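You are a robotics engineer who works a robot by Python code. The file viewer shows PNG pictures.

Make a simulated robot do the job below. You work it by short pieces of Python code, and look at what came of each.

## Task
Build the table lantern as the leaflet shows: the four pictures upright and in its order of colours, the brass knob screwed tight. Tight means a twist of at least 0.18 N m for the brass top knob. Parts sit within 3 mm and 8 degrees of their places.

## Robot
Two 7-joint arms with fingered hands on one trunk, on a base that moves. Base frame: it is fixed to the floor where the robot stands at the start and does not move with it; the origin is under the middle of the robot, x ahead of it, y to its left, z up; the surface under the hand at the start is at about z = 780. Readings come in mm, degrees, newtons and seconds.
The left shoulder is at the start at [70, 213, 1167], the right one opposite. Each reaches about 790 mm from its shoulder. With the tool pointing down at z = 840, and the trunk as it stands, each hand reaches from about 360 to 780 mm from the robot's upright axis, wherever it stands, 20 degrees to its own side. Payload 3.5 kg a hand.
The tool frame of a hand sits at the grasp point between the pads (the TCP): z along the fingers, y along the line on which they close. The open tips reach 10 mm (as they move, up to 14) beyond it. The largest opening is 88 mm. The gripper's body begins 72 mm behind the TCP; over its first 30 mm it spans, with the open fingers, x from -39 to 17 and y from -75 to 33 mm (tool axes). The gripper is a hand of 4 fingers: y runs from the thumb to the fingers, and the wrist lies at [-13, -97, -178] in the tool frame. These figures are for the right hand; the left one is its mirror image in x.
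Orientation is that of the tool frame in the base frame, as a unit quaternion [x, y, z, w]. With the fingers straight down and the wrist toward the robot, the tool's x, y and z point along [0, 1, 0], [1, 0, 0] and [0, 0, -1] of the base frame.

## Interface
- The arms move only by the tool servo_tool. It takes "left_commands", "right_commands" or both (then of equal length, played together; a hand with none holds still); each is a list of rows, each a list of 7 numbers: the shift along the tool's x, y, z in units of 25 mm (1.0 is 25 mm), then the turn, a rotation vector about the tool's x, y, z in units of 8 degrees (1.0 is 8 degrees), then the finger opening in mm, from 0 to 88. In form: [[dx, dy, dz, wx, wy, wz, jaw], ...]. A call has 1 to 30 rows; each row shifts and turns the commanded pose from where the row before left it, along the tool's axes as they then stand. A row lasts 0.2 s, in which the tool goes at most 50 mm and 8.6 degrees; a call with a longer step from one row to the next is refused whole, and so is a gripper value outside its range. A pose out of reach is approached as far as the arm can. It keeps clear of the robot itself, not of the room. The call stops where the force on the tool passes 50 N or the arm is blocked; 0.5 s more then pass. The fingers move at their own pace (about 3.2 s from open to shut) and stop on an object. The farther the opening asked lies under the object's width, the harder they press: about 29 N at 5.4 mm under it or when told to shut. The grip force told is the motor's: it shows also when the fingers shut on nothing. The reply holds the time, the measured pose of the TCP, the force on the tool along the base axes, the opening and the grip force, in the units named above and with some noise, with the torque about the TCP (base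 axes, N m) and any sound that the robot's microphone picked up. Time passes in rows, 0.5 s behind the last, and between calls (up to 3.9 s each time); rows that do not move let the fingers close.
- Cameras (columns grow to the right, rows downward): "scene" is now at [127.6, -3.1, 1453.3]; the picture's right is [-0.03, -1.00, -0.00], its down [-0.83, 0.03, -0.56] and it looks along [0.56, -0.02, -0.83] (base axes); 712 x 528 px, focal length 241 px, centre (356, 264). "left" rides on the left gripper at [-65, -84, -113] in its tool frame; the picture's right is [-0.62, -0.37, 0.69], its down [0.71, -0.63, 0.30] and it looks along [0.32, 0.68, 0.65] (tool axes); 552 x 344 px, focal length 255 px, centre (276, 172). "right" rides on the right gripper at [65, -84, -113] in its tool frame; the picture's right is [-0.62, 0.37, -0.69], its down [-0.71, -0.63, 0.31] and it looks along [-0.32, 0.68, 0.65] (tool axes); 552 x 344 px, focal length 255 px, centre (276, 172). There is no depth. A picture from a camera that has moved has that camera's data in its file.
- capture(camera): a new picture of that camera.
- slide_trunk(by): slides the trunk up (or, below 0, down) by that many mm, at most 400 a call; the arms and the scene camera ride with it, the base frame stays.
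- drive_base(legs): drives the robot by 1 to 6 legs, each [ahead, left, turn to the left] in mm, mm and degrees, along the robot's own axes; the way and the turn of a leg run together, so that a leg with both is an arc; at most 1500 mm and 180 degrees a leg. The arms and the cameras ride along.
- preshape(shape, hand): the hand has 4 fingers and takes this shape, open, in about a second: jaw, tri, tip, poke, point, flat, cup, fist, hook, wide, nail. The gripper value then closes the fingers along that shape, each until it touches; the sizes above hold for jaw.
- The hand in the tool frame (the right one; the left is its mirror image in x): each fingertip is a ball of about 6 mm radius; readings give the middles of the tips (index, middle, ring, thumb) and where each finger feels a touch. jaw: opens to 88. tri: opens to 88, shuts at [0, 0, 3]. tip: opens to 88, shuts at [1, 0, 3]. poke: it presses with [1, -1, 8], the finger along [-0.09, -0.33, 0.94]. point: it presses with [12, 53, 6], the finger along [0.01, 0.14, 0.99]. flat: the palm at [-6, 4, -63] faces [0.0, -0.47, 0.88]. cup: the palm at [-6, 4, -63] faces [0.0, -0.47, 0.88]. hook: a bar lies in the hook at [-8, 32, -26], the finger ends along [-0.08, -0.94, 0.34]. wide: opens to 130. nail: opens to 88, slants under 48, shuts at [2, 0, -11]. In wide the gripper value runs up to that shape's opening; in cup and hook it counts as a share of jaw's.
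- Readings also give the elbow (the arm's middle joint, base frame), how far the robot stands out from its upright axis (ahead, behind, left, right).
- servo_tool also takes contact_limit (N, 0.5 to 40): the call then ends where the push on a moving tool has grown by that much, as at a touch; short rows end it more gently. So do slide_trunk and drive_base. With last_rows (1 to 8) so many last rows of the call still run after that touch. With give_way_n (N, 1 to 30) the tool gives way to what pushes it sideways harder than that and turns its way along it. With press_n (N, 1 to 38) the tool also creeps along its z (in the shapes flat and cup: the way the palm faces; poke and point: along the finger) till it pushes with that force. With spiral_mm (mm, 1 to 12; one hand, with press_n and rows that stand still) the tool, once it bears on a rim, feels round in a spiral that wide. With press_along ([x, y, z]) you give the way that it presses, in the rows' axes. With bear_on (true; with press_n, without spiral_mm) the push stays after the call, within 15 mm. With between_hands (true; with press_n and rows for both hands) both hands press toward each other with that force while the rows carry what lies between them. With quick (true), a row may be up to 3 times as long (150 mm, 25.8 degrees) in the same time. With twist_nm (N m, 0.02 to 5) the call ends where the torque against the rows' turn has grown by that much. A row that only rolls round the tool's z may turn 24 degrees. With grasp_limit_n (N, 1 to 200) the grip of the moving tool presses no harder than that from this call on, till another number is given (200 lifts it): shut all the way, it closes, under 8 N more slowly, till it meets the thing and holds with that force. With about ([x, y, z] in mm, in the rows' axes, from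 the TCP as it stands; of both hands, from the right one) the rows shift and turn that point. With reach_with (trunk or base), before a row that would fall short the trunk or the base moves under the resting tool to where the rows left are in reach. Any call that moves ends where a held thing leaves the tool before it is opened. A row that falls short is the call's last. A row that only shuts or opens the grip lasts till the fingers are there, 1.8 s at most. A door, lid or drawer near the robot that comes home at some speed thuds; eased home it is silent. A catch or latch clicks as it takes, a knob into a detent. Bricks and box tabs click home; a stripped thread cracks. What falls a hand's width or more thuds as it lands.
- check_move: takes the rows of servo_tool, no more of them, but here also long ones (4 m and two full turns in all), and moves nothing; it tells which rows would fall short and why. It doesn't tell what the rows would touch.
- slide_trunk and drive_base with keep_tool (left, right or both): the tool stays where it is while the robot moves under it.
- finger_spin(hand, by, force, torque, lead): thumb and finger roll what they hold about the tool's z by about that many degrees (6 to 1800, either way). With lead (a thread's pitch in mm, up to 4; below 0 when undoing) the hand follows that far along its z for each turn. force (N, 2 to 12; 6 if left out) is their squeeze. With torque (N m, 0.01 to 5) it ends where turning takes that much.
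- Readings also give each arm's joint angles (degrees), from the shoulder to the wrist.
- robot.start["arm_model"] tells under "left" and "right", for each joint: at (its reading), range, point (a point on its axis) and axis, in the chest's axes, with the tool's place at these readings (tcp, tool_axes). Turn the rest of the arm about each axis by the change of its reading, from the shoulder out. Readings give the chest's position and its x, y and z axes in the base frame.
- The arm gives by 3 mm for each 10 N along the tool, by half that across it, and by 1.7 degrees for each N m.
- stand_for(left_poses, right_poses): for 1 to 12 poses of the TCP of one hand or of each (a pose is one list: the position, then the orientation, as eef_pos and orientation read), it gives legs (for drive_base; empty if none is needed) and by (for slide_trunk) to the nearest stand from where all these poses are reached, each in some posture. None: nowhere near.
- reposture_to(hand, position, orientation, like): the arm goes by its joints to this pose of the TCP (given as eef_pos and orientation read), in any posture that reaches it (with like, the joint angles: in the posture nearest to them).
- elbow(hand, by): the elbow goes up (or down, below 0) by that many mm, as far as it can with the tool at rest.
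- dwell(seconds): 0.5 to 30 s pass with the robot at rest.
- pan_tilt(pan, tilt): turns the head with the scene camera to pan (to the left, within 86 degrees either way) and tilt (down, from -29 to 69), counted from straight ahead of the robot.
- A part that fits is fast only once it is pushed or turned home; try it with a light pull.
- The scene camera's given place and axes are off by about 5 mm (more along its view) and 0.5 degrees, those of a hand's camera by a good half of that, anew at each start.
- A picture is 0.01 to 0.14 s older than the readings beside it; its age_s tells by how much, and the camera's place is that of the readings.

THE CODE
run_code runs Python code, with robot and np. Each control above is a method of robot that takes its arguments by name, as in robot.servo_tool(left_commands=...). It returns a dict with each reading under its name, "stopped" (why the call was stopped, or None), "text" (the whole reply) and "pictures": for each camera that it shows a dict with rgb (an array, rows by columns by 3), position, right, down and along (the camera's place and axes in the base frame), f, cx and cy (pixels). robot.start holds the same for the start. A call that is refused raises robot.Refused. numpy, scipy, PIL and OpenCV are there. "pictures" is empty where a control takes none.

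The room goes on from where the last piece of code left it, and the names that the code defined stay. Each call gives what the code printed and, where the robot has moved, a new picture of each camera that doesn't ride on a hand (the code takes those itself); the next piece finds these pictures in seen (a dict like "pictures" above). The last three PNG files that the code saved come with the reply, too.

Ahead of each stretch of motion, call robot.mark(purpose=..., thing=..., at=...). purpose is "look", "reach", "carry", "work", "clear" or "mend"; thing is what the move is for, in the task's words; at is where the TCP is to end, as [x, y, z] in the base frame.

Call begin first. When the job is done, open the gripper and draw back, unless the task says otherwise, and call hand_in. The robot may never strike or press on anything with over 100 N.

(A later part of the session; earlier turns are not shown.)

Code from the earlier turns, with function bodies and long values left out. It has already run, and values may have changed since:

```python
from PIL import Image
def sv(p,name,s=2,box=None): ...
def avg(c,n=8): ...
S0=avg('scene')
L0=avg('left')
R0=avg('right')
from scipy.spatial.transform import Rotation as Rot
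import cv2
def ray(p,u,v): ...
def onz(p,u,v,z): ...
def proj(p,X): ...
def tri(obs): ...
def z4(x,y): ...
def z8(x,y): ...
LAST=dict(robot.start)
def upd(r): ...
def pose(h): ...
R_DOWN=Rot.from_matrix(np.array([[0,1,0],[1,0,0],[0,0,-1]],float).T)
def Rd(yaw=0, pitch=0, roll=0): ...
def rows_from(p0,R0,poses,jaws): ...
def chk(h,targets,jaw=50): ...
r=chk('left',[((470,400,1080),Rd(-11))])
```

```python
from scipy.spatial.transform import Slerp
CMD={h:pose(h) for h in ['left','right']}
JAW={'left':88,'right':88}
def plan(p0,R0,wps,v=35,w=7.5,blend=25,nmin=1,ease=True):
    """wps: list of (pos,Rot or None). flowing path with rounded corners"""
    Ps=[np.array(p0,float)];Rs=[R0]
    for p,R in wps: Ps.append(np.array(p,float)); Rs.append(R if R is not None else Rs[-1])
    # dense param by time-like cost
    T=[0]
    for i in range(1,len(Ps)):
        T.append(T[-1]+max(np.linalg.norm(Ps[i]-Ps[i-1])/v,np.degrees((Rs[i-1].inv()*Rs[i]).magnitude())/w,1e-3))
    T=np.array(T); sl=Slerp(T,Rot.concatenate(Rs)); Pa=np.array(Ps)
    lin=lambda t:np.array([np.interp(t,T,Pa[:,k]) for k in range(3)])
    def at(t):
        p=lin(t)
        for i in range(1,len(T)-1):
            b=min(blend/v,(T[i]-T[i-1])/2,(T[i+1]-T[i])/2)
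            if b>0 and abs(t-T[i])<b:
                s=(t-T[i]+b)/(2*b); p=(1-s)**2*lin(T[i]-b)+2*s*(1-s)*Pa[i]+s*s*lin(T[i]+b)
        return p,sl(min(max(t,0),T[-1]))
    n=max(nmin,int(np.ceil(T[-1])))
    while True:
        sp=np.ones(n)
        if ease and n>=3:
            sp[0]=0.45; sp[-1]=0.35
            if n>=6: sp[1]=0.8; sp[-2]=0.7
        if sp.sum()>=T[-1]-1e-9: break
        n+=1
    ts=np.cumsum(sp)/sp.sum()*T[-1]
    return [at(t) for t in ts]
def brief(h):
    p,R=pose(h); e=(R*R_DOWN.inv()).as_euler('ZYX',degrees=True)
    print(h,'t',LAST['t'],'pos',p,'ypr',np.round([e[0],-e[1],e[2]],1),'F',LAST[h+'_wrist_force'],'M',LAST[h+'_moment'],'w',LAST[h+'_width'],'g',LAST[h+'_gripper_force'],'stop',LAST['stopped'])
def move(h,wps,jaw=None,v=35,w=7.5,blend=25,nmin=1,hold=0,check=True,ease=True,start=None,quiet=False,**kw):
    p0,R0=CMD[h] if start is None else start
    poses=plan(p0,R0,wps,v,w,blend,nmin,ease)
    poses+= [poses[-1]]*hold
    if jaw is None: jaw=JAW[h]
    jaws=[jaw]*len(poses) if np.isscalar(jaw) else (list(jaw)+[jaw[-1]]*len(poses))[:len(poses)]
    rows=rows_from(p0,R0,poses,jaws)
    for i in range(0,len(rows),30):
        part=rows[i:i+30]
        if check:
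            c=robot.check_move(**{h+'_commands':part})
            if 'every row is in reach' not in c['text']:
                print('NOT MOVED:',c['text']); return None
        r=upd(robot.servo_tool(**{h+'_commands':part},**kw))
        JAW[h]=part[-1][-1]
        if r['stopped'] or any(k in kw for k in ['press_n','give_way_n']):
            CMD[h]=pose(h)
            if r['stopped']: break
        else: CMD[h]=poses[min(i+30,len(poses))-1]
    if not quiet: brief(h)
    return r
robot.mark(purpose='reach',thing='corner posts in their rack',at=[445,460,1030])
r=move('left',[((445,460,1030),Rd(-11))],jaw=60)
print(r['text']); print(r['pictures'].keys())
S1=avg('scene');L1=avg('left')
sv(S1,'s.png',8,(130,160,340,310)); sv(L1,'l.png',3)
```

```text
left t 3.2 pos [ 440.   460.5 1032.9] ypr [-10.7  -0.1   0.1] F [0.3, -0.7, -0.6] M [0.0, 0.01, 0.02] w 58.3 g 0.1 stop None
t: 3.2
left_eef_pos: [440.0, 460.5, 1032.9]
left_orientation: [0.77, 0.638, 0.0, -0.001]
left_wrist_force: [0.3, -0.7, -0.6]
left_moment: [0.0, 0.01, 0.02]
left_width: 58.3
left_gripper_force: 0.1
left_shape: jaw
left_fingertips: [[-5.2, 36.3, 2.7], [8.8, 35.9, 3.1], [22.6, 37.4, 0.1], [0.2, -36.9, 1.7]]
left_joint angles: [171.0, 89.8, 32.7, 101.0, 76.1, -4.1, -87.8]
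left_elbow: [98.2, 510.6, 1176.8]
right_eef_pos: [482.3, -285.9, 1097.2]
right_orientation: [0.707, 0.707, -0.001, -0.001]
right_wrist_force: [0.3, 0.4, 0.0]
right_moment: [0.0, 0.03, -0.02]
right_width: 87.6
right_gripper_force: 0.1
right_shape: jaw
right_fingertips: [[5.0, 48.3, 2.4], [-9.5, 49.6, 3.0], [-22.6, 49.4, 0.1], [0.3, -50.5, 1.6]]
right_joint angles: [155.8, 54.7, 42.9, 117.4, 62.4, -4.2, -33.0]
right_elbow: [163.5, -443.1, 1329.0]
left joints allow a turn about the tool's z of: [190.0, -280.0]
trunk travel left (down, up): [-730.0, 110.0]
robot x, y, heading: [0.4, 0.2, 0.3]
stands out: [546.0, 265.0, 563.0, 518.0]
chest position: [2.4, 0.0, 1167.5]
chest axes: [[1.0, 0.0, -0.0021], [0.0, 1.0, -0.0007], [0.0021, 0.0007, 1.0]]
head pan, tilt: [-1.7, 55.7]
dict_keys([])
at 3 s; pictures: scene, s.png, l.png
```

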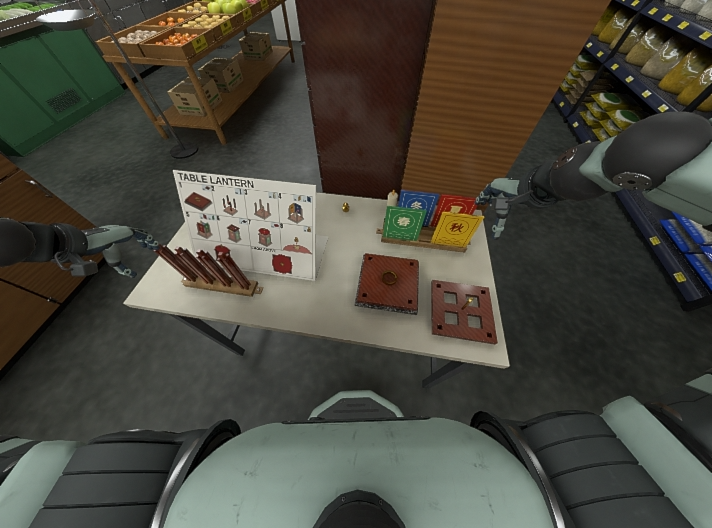

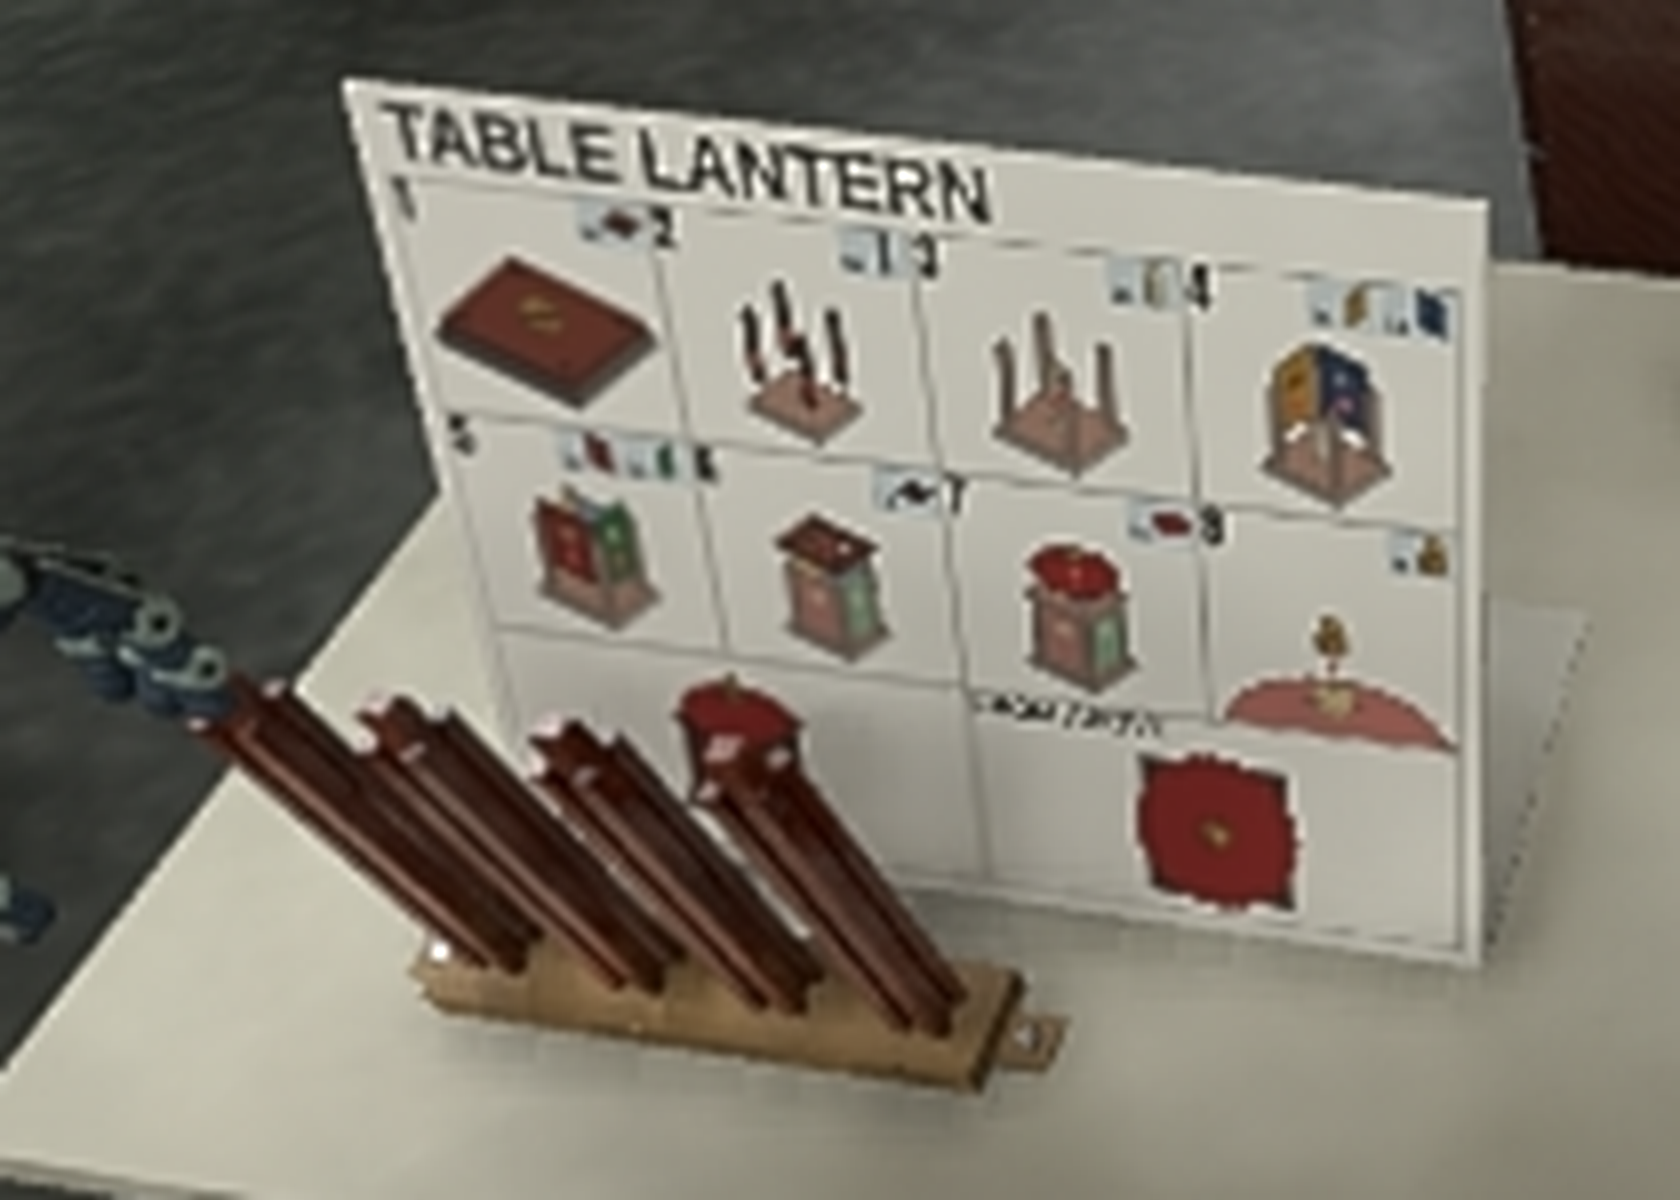

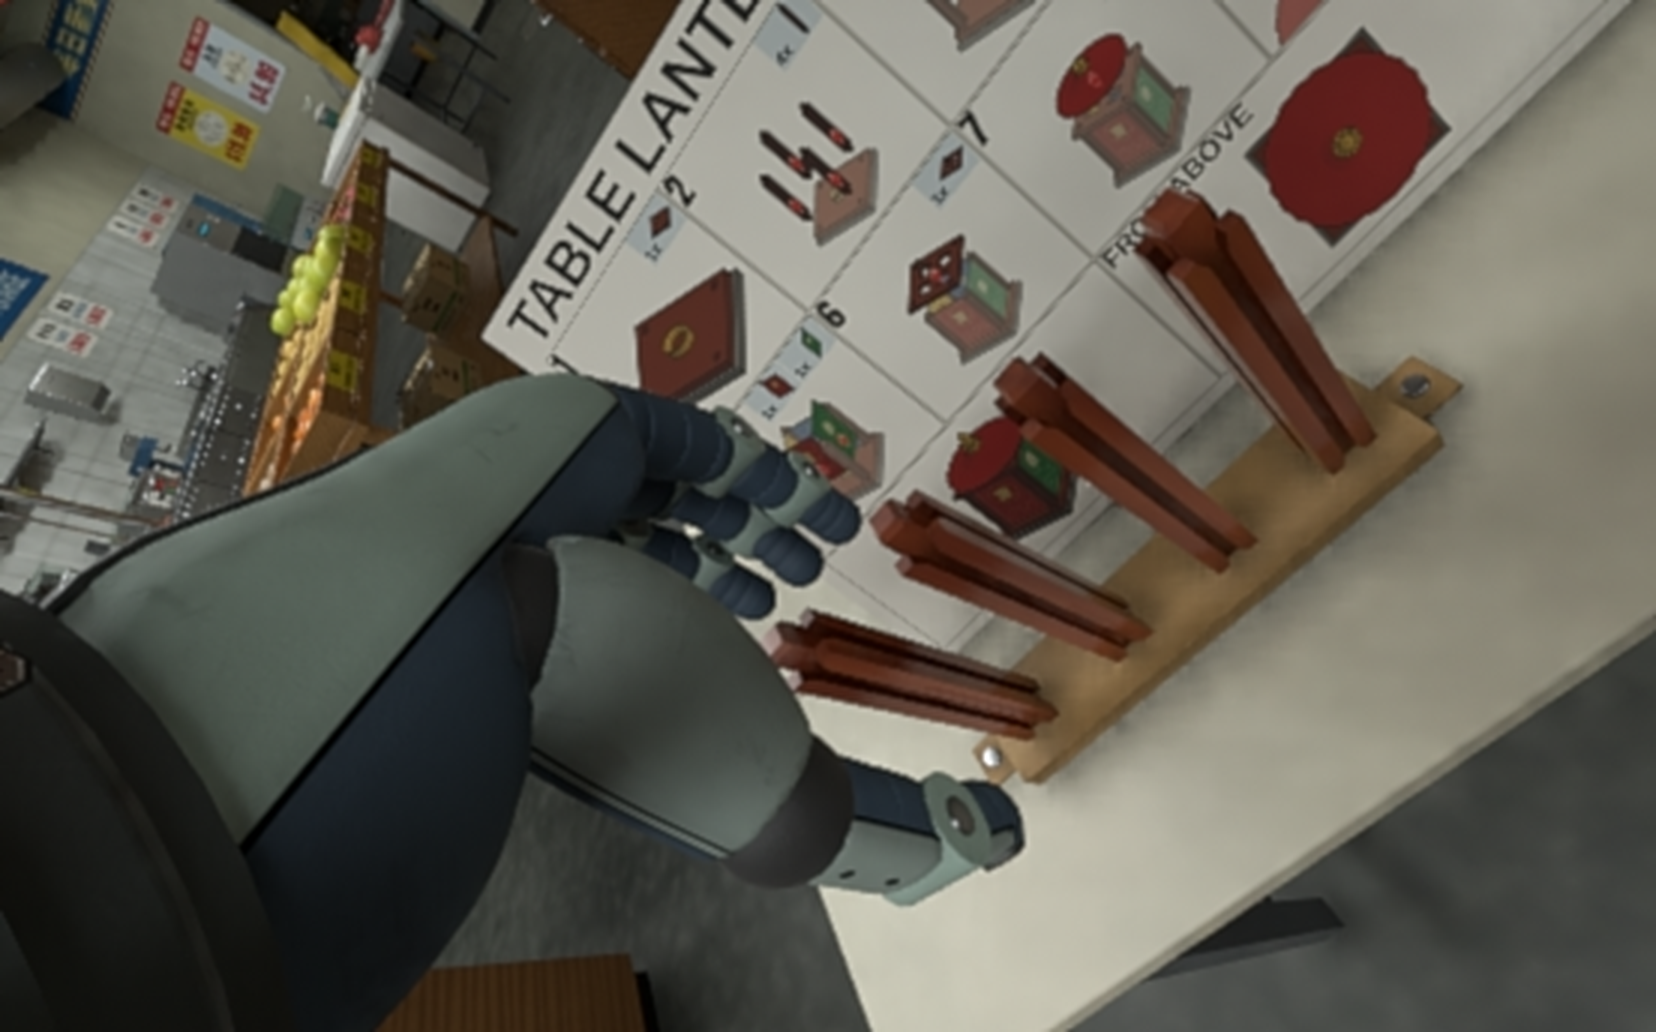

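```python
def virt(p,target,f=1200,W=1000,H=1000,up=(0,0,1),gain=1.0,gamma=1.0):
    """re-render picture p as an upright pinhole camera looking at target"""
    a=np.array(target,float)-p['position']; a/=np.linalg.norm(a)
    r=np.cross(a,up); r/=np.linalg.norm(r); d=np.cross(a,r)
    uu,vv=np.meshgrid(np.arange(W)+.5,np.arange(H)+.5)
    D=a+((uu-W/2)/f)[...,None]*r+((vv-H/2)/f)[...,None]*d
    uv=proj(p,p['position']+D)-0.5
    im=cv2.remap(np.asarray(p['rgb']).astype('float32'),uv[...,0].astype('float32'),uv[...,1].astype('float32'),cv2.INTER_CUBIC)
    im=255*np.clip(im*gain/255,0,1)**gamma
    return dict(rgb=im,position=p['position'],right=r,down=d,along=a,f=f,cx=W/2,cy=H/2)
def ortho(p,O,ex,ey,w,h,s=4,gain=1.0,gamma=1.0):
    """plane picture: pixel (i,j) -> O+ex*i/s+ey*j/s"""
    uu,vv=np.meshgrid((np.arange(int(w*s))+.5)/s,(np.arange(int(h*s))+.5)/s)
    X=np.array(O)+uu[...,None]*np.array(ex)+vv[...,None]*np.array(ey)
    uv=proj(p,X)-0.5
    im=cv2.remap(np.asarray(p['rgb']).astype('float32'),uv[...,0].astype('float32'),uv[...,1].astype('float32'),cv2.INTER_CUBIC)
    return (255*np.clip(im*gain/255,0,1)**gamma).astype('uint8')
V=virt(L1,(505,390,900),f=1900,W=1600,H=1200,gamma=0.7); sv(V,'a.png',1)
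TR=np.array([654.8,90.1,1048.8]);BR=np.array([518.9,118.6,783.1])
U=np.array([np.cos(np.radians(-10.9)),np.sin(np.radians(-10.9)),0]);Vv=np.array([-U[1],U[0],0])
ey=(BR-TR)/np.linalg.norm(BR-TR)
Image.fromarray(ortho(L1,TR+Vv*440,-Vv,ey,450,310,3.5,gamma=0.8)).save('b.png')
Image.fromarray(ortho(L0,TR+Vv*440,-Vv,ey,450,310,3.5,gamma=0.8)).save('c.png')
```

```text
at 3 s; pictures: a.png, b.png, c.png
```

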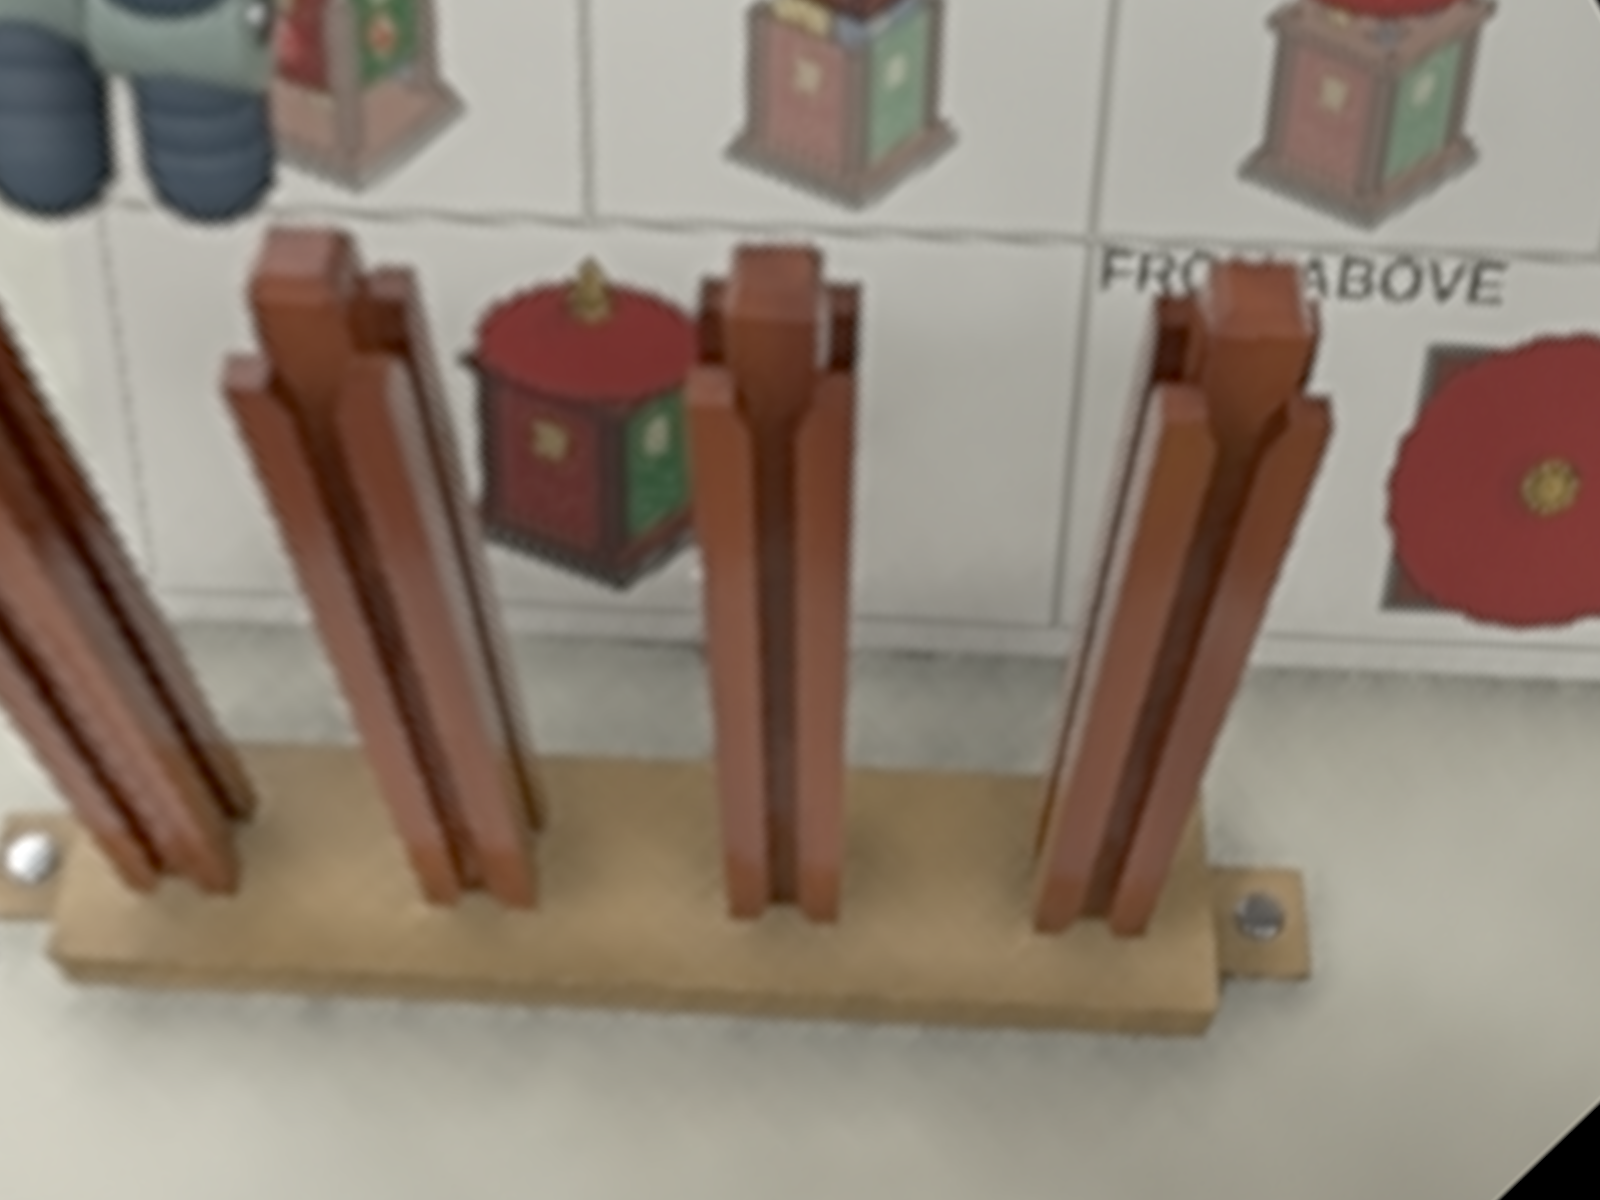

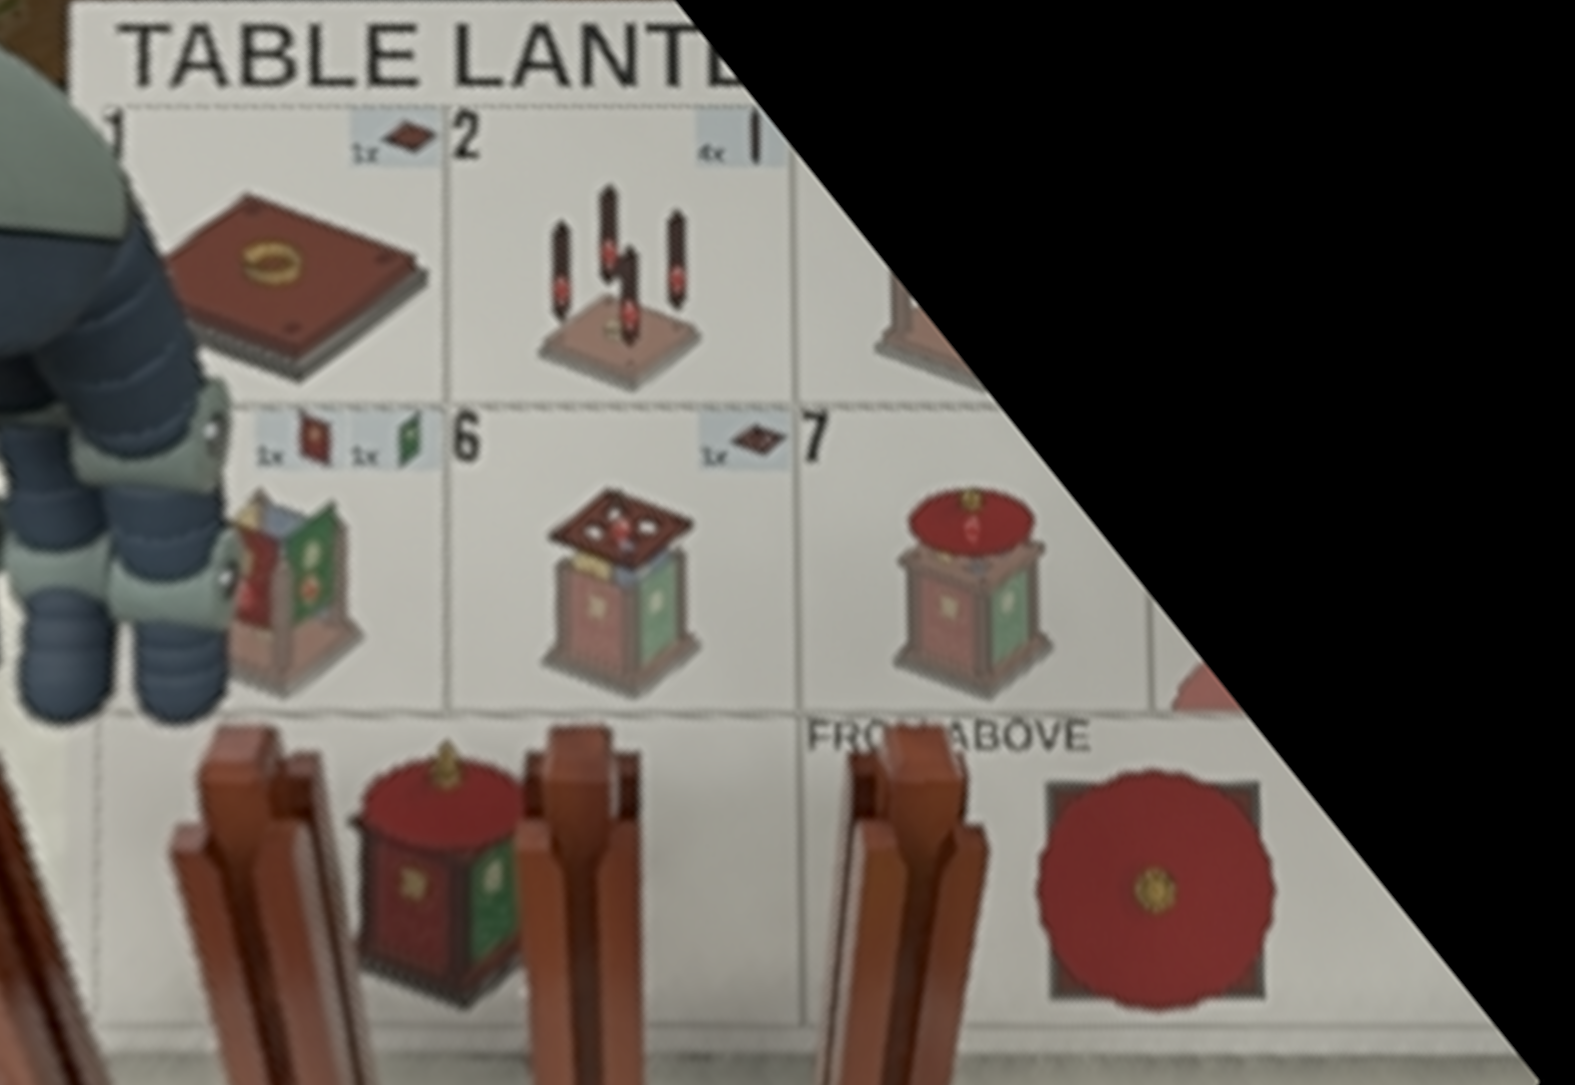

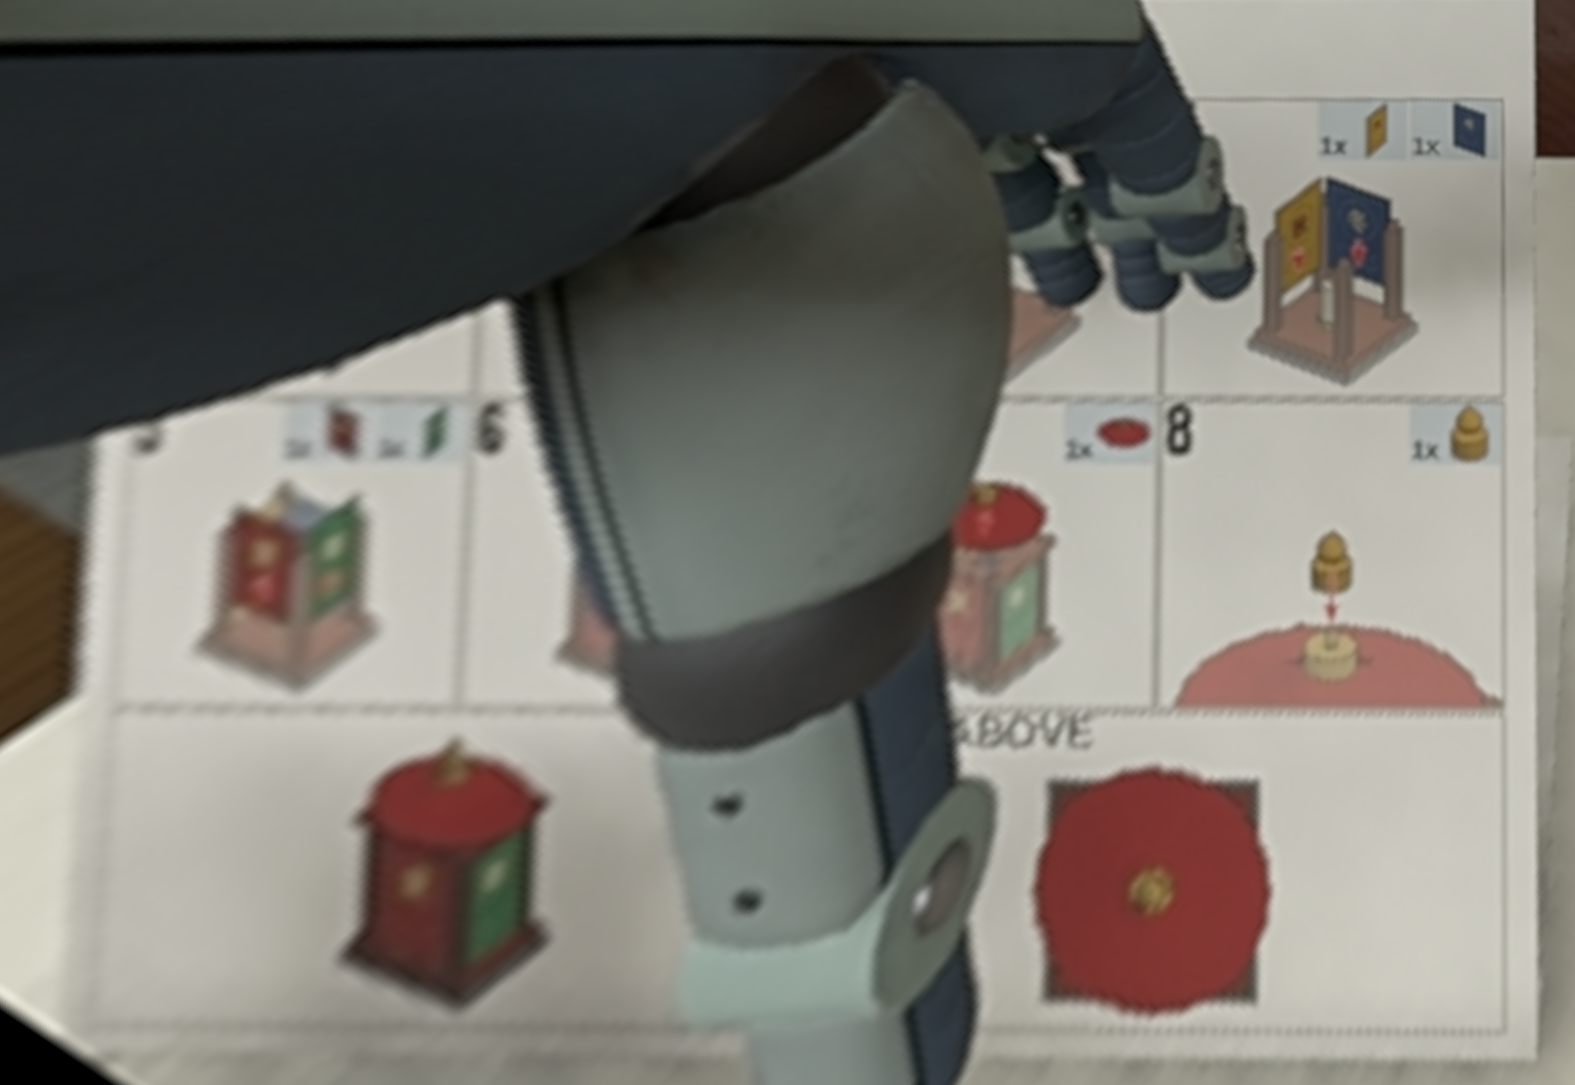

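```python
for i in range(4):
    r=robot.capture(camera='left'); p=r['pictures']['left']; print(p['position'],np.round(p['along'],4).tolist(),r.get('left_eef_pos'),r.get('t'))
print(r.keys()); print(r['text'])
R1=avg('right')
C0=np.array([497,-137,0.])
def topview(p,c,z,size=260,s=4,**k):
    O=np.array([c[0],c[1],z])+U*size/2+Vv*size/2
    return ortho(p,O,-Vv,-U,size,size,s,**k)
def tv2w(c,z,i,j,size=260,s=4):
    return np.array([c[0],c[1],z])+U*(size/2-j/s)+Vv*(size/2-i/s)
Image.fromarray(np.hstack([topview(S1,C0,820,240,3.5,gamma=.7),topview(R1,C0,820,240,3.5,gamma=.7)])).save('a.png')
VS=virt(S1,(510,410,890),f=3500,W=1400,H=1000,gamma=0.7); sv(VS,'b.png',1)
```

```text
[ 346.   412.7 1146.1] [0.733, 0.1911, -0.6528] None None
[ 346.   412.7 1146.1] [0.733, 0.1911, -0.6528] None None
[ 346.   412.7 1146.1] [0.733, 0.1911, -0.6528] None None
[ 346.   412.7 1146.1] [0.733, 0.1911, -0.6528] None None
dict_keys(['stopped', 'text', 'taken', 'pictures'])
taken
at 3 s; pictures: a.png, b.png
```

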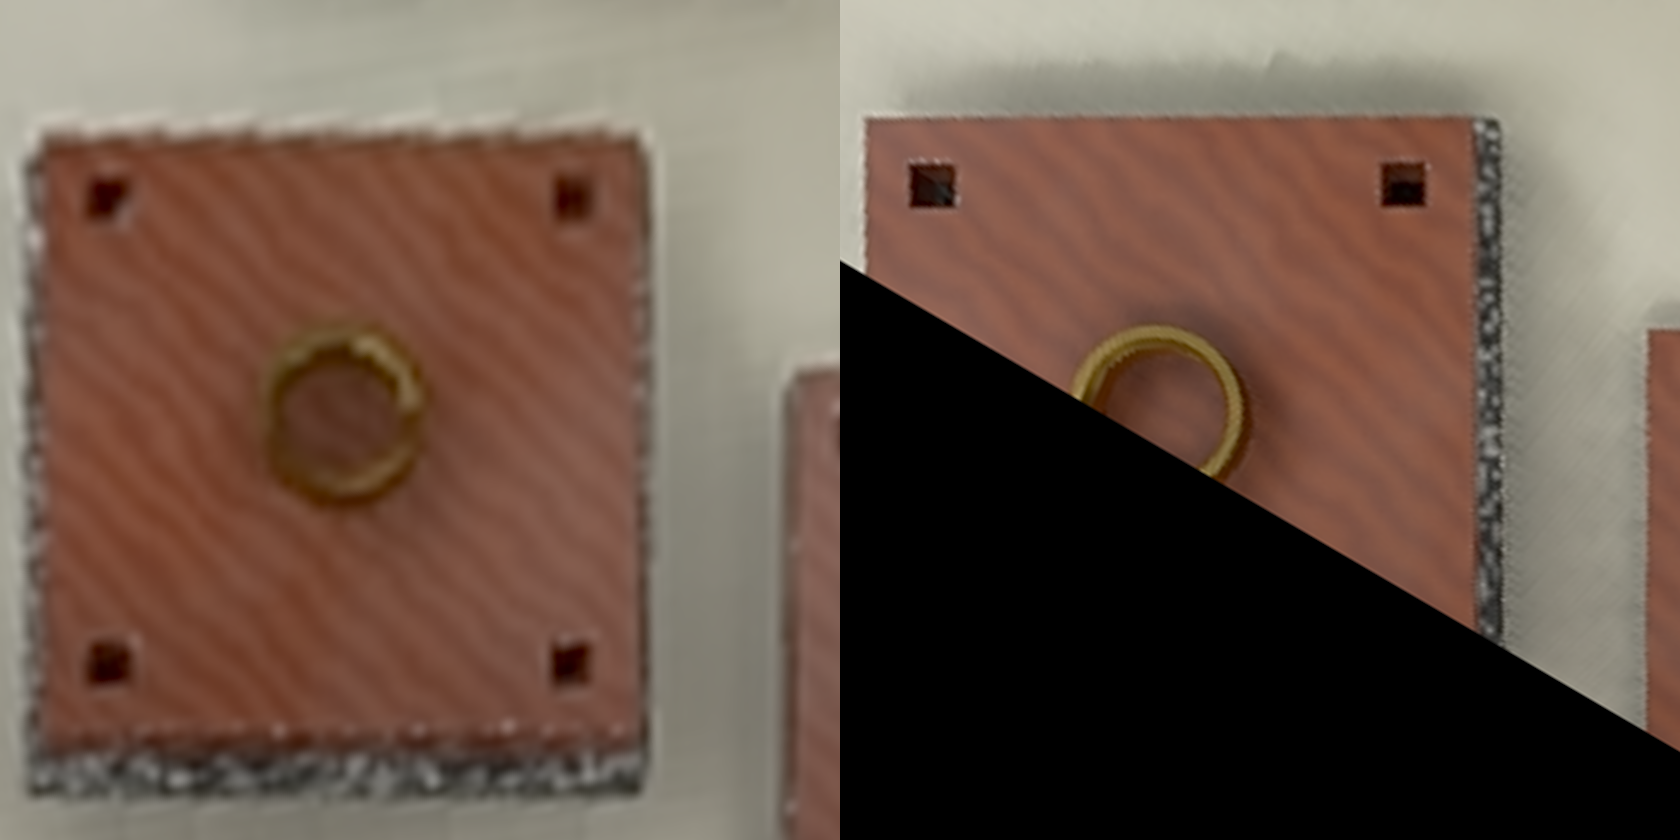

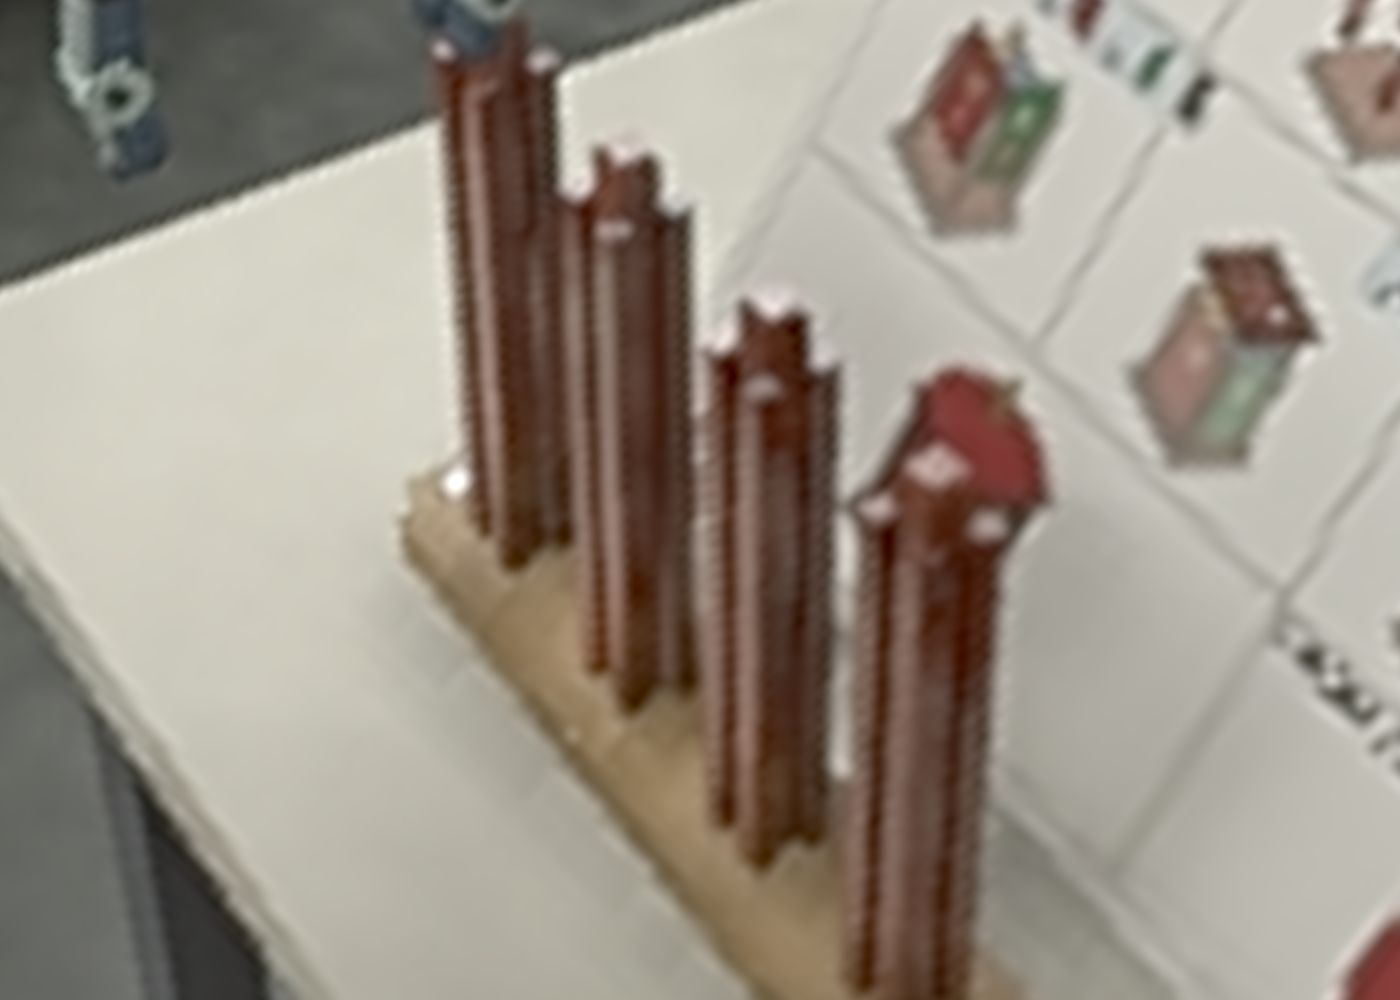

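```python
def v2p(V,p,x,y):
    o,d=ray(V,x,y); return tuple(proj(p,o+d*100))
def o2p(p,i,j): return tuple(proj(p,TR+Vv*440-Vv*i/3.5+ey*j/3.5))
for p in (S0,S1): p['cam']='scene'
for p in (L0,L1): p['cam']='left'
for p in (R0,R1): p['cam']='right'
CAL={c:np.zeros(6) for c in ['scene','left','right']}
def cal(p,x=None):
    x=CAL[p['cam']] if x is None else x
    B=np.array([p['right'],p['down'],p['along']]).T
    B2=B@Rot.from_rotvec(np.radians(x[3:])).as_matrix()
    q=dict(p); q['position']=p['position']+B@x[:3]; q['right'],q['down'],q['along']=B2.T; return q
OBS={
'screwR':[(L1,*v2p(V,L1,1259,915)),(S1,*z8(1035,1037))],
'screwL':[(L1,*v2p(V,L1,30,857)),(S1,*v2p(VS,S1,456,483))],
'p4':[(L1,*v2p(V,L1,1258,287)),(S1,*v2p(VS,S1,936,464))],
'p3':[(L1,*v2p(V,L1,778,266)),(S1,*v2p(VS,S1,770,303))],
'p2':[(L1,*v2p(V,L1,305,250)),(S1,*v2p(VS,S1,624,149))],
'abv':[(L0,*o2p(L0,1152,890)),(L1,*o2p(L1,1155,889)),(S1,*z8(1215,833)),(S0,*z8(1212,835))],
'lTL':[(L1,481/3,338/3),(S1,*z8(343,79))],
'lTR':[(L0,150+618/5,20+34/5),(S1,*z8(1489,201)),(S0,*z8(1481,203))],
'lBR':[(L0,150+1600/5,20+1103/5),(S1,*z8(1481,968))],
'b5':[(L0,*o2p(L0,296,690)),(L1,*o2p(L1,285,697))],
'b7':[(L0,*o2p(L0,990,692)),(L1,*o2p(L1,989,697)),(S1,*z8(1095,693))],
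'b9':[(L0,*o2p(L0,458,1007)),(L1,*o2p(L1,464,1009))],
'knob':[(S0,*z4(941,190)),(L0,150+1045/5,20+195/5)],
'hBL':[(S1,*proj(S1,tv2w(C0,820,108,197,240,3.5))),(R1,*proj(R1,tv2w(C0,820,933-840,185.5,240,3.5)))],
'hBR':[(S1,*proj(S1,tv2w(C0,820,572,196,240,3.5))),(R1,*proj(R1,tv2w(C0,820,1403.5-840,184.5,240,3.5)))],
'tBL':[(S0,*z4(1313,502)),(R0,264/2.5,620/2.5)],
'tBR':[(S0,*z4(1492,527)),(R0,419/2.5,799/2.5)],
'rod':[(S0,*z4(1443,558)),(R0,254/2.5,843/2.5)],
'gTL':[(S0,*z4(1108,185)),(R0,403/2.5,73/2.5)],
'yTR':[(S0,*z4(1495,225)),(R0,704/2.5,517/2.5)],
}
FIX={}
def tipw(h,i):
    p,R=pose(h); return p+R.apply(LAST[h+'_fingertips'][i])
def draw(p,pts=(),segs=(),s=1,box=None,name=None,col=(0,255,0),rad=3):
    from PIL import ImageDraw
    im=Image.fromarray(np.asarray(p['rgb']).astype('uint8')); o=np.zeros(2)
    if box: im=im.crop(box); o=np.array(box[:2])
    im=im.resize((int(im.width*s),int(im.height*s)),Image.BICUBIC); D=ImageDraw.Draw(im)
    for X in pts:
        u,v=(proj(p,X)-o)*s; D.ellipse([u-rad,v-rad,u+rad,v+rad],outline=col)
    for A,B in segs:
        D.line([*((proj(p,A)-o)*s),*((proj(p,B)-o)*s)],fill=col)
    if name: im.save(name)
    return im
a=draw(S1,[tipw('left',i) for i in range(4)],s=10,box=(100,215,180,295),rad=22)
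b=draw(S1,[tipw('right',i) for i in range(4)],s=10,box=(455,165,535,245),rad=25)
Image.fromarray(np.hstack([np.array(a),np.array(b)])).save('a.png')
def ball(c,p,r=6,n=24):
    a=c-p['position'];a/=np.linalg.norm(a);e=np.cross(a,[0,0,1]);e/=np.linalg.norm(e);g=np.cross(a,e)
    Q=[c+r*(np.cos(t)*e+np.sin(t)*g) for t in np.linspace(0,2*np.pi,n+1)]
    return list(zip(Q[:-1],Q[1:]))
a=draw(L1,segs=sum([ball(tipw('left',i),L1) for i in range(4)],[]),s=6,box=(220,140,360,310))
b=draw(R1,segs=sum([ball(tipw('right',i),R1) for i in range(4)],[]),s=6,box=(185,150,325,320))
Image.fromarray(np.hstack([np.array(a),np.array(b)])).save('b.png')
```

```text
at 3 s; pictures: a.png, b.png
```

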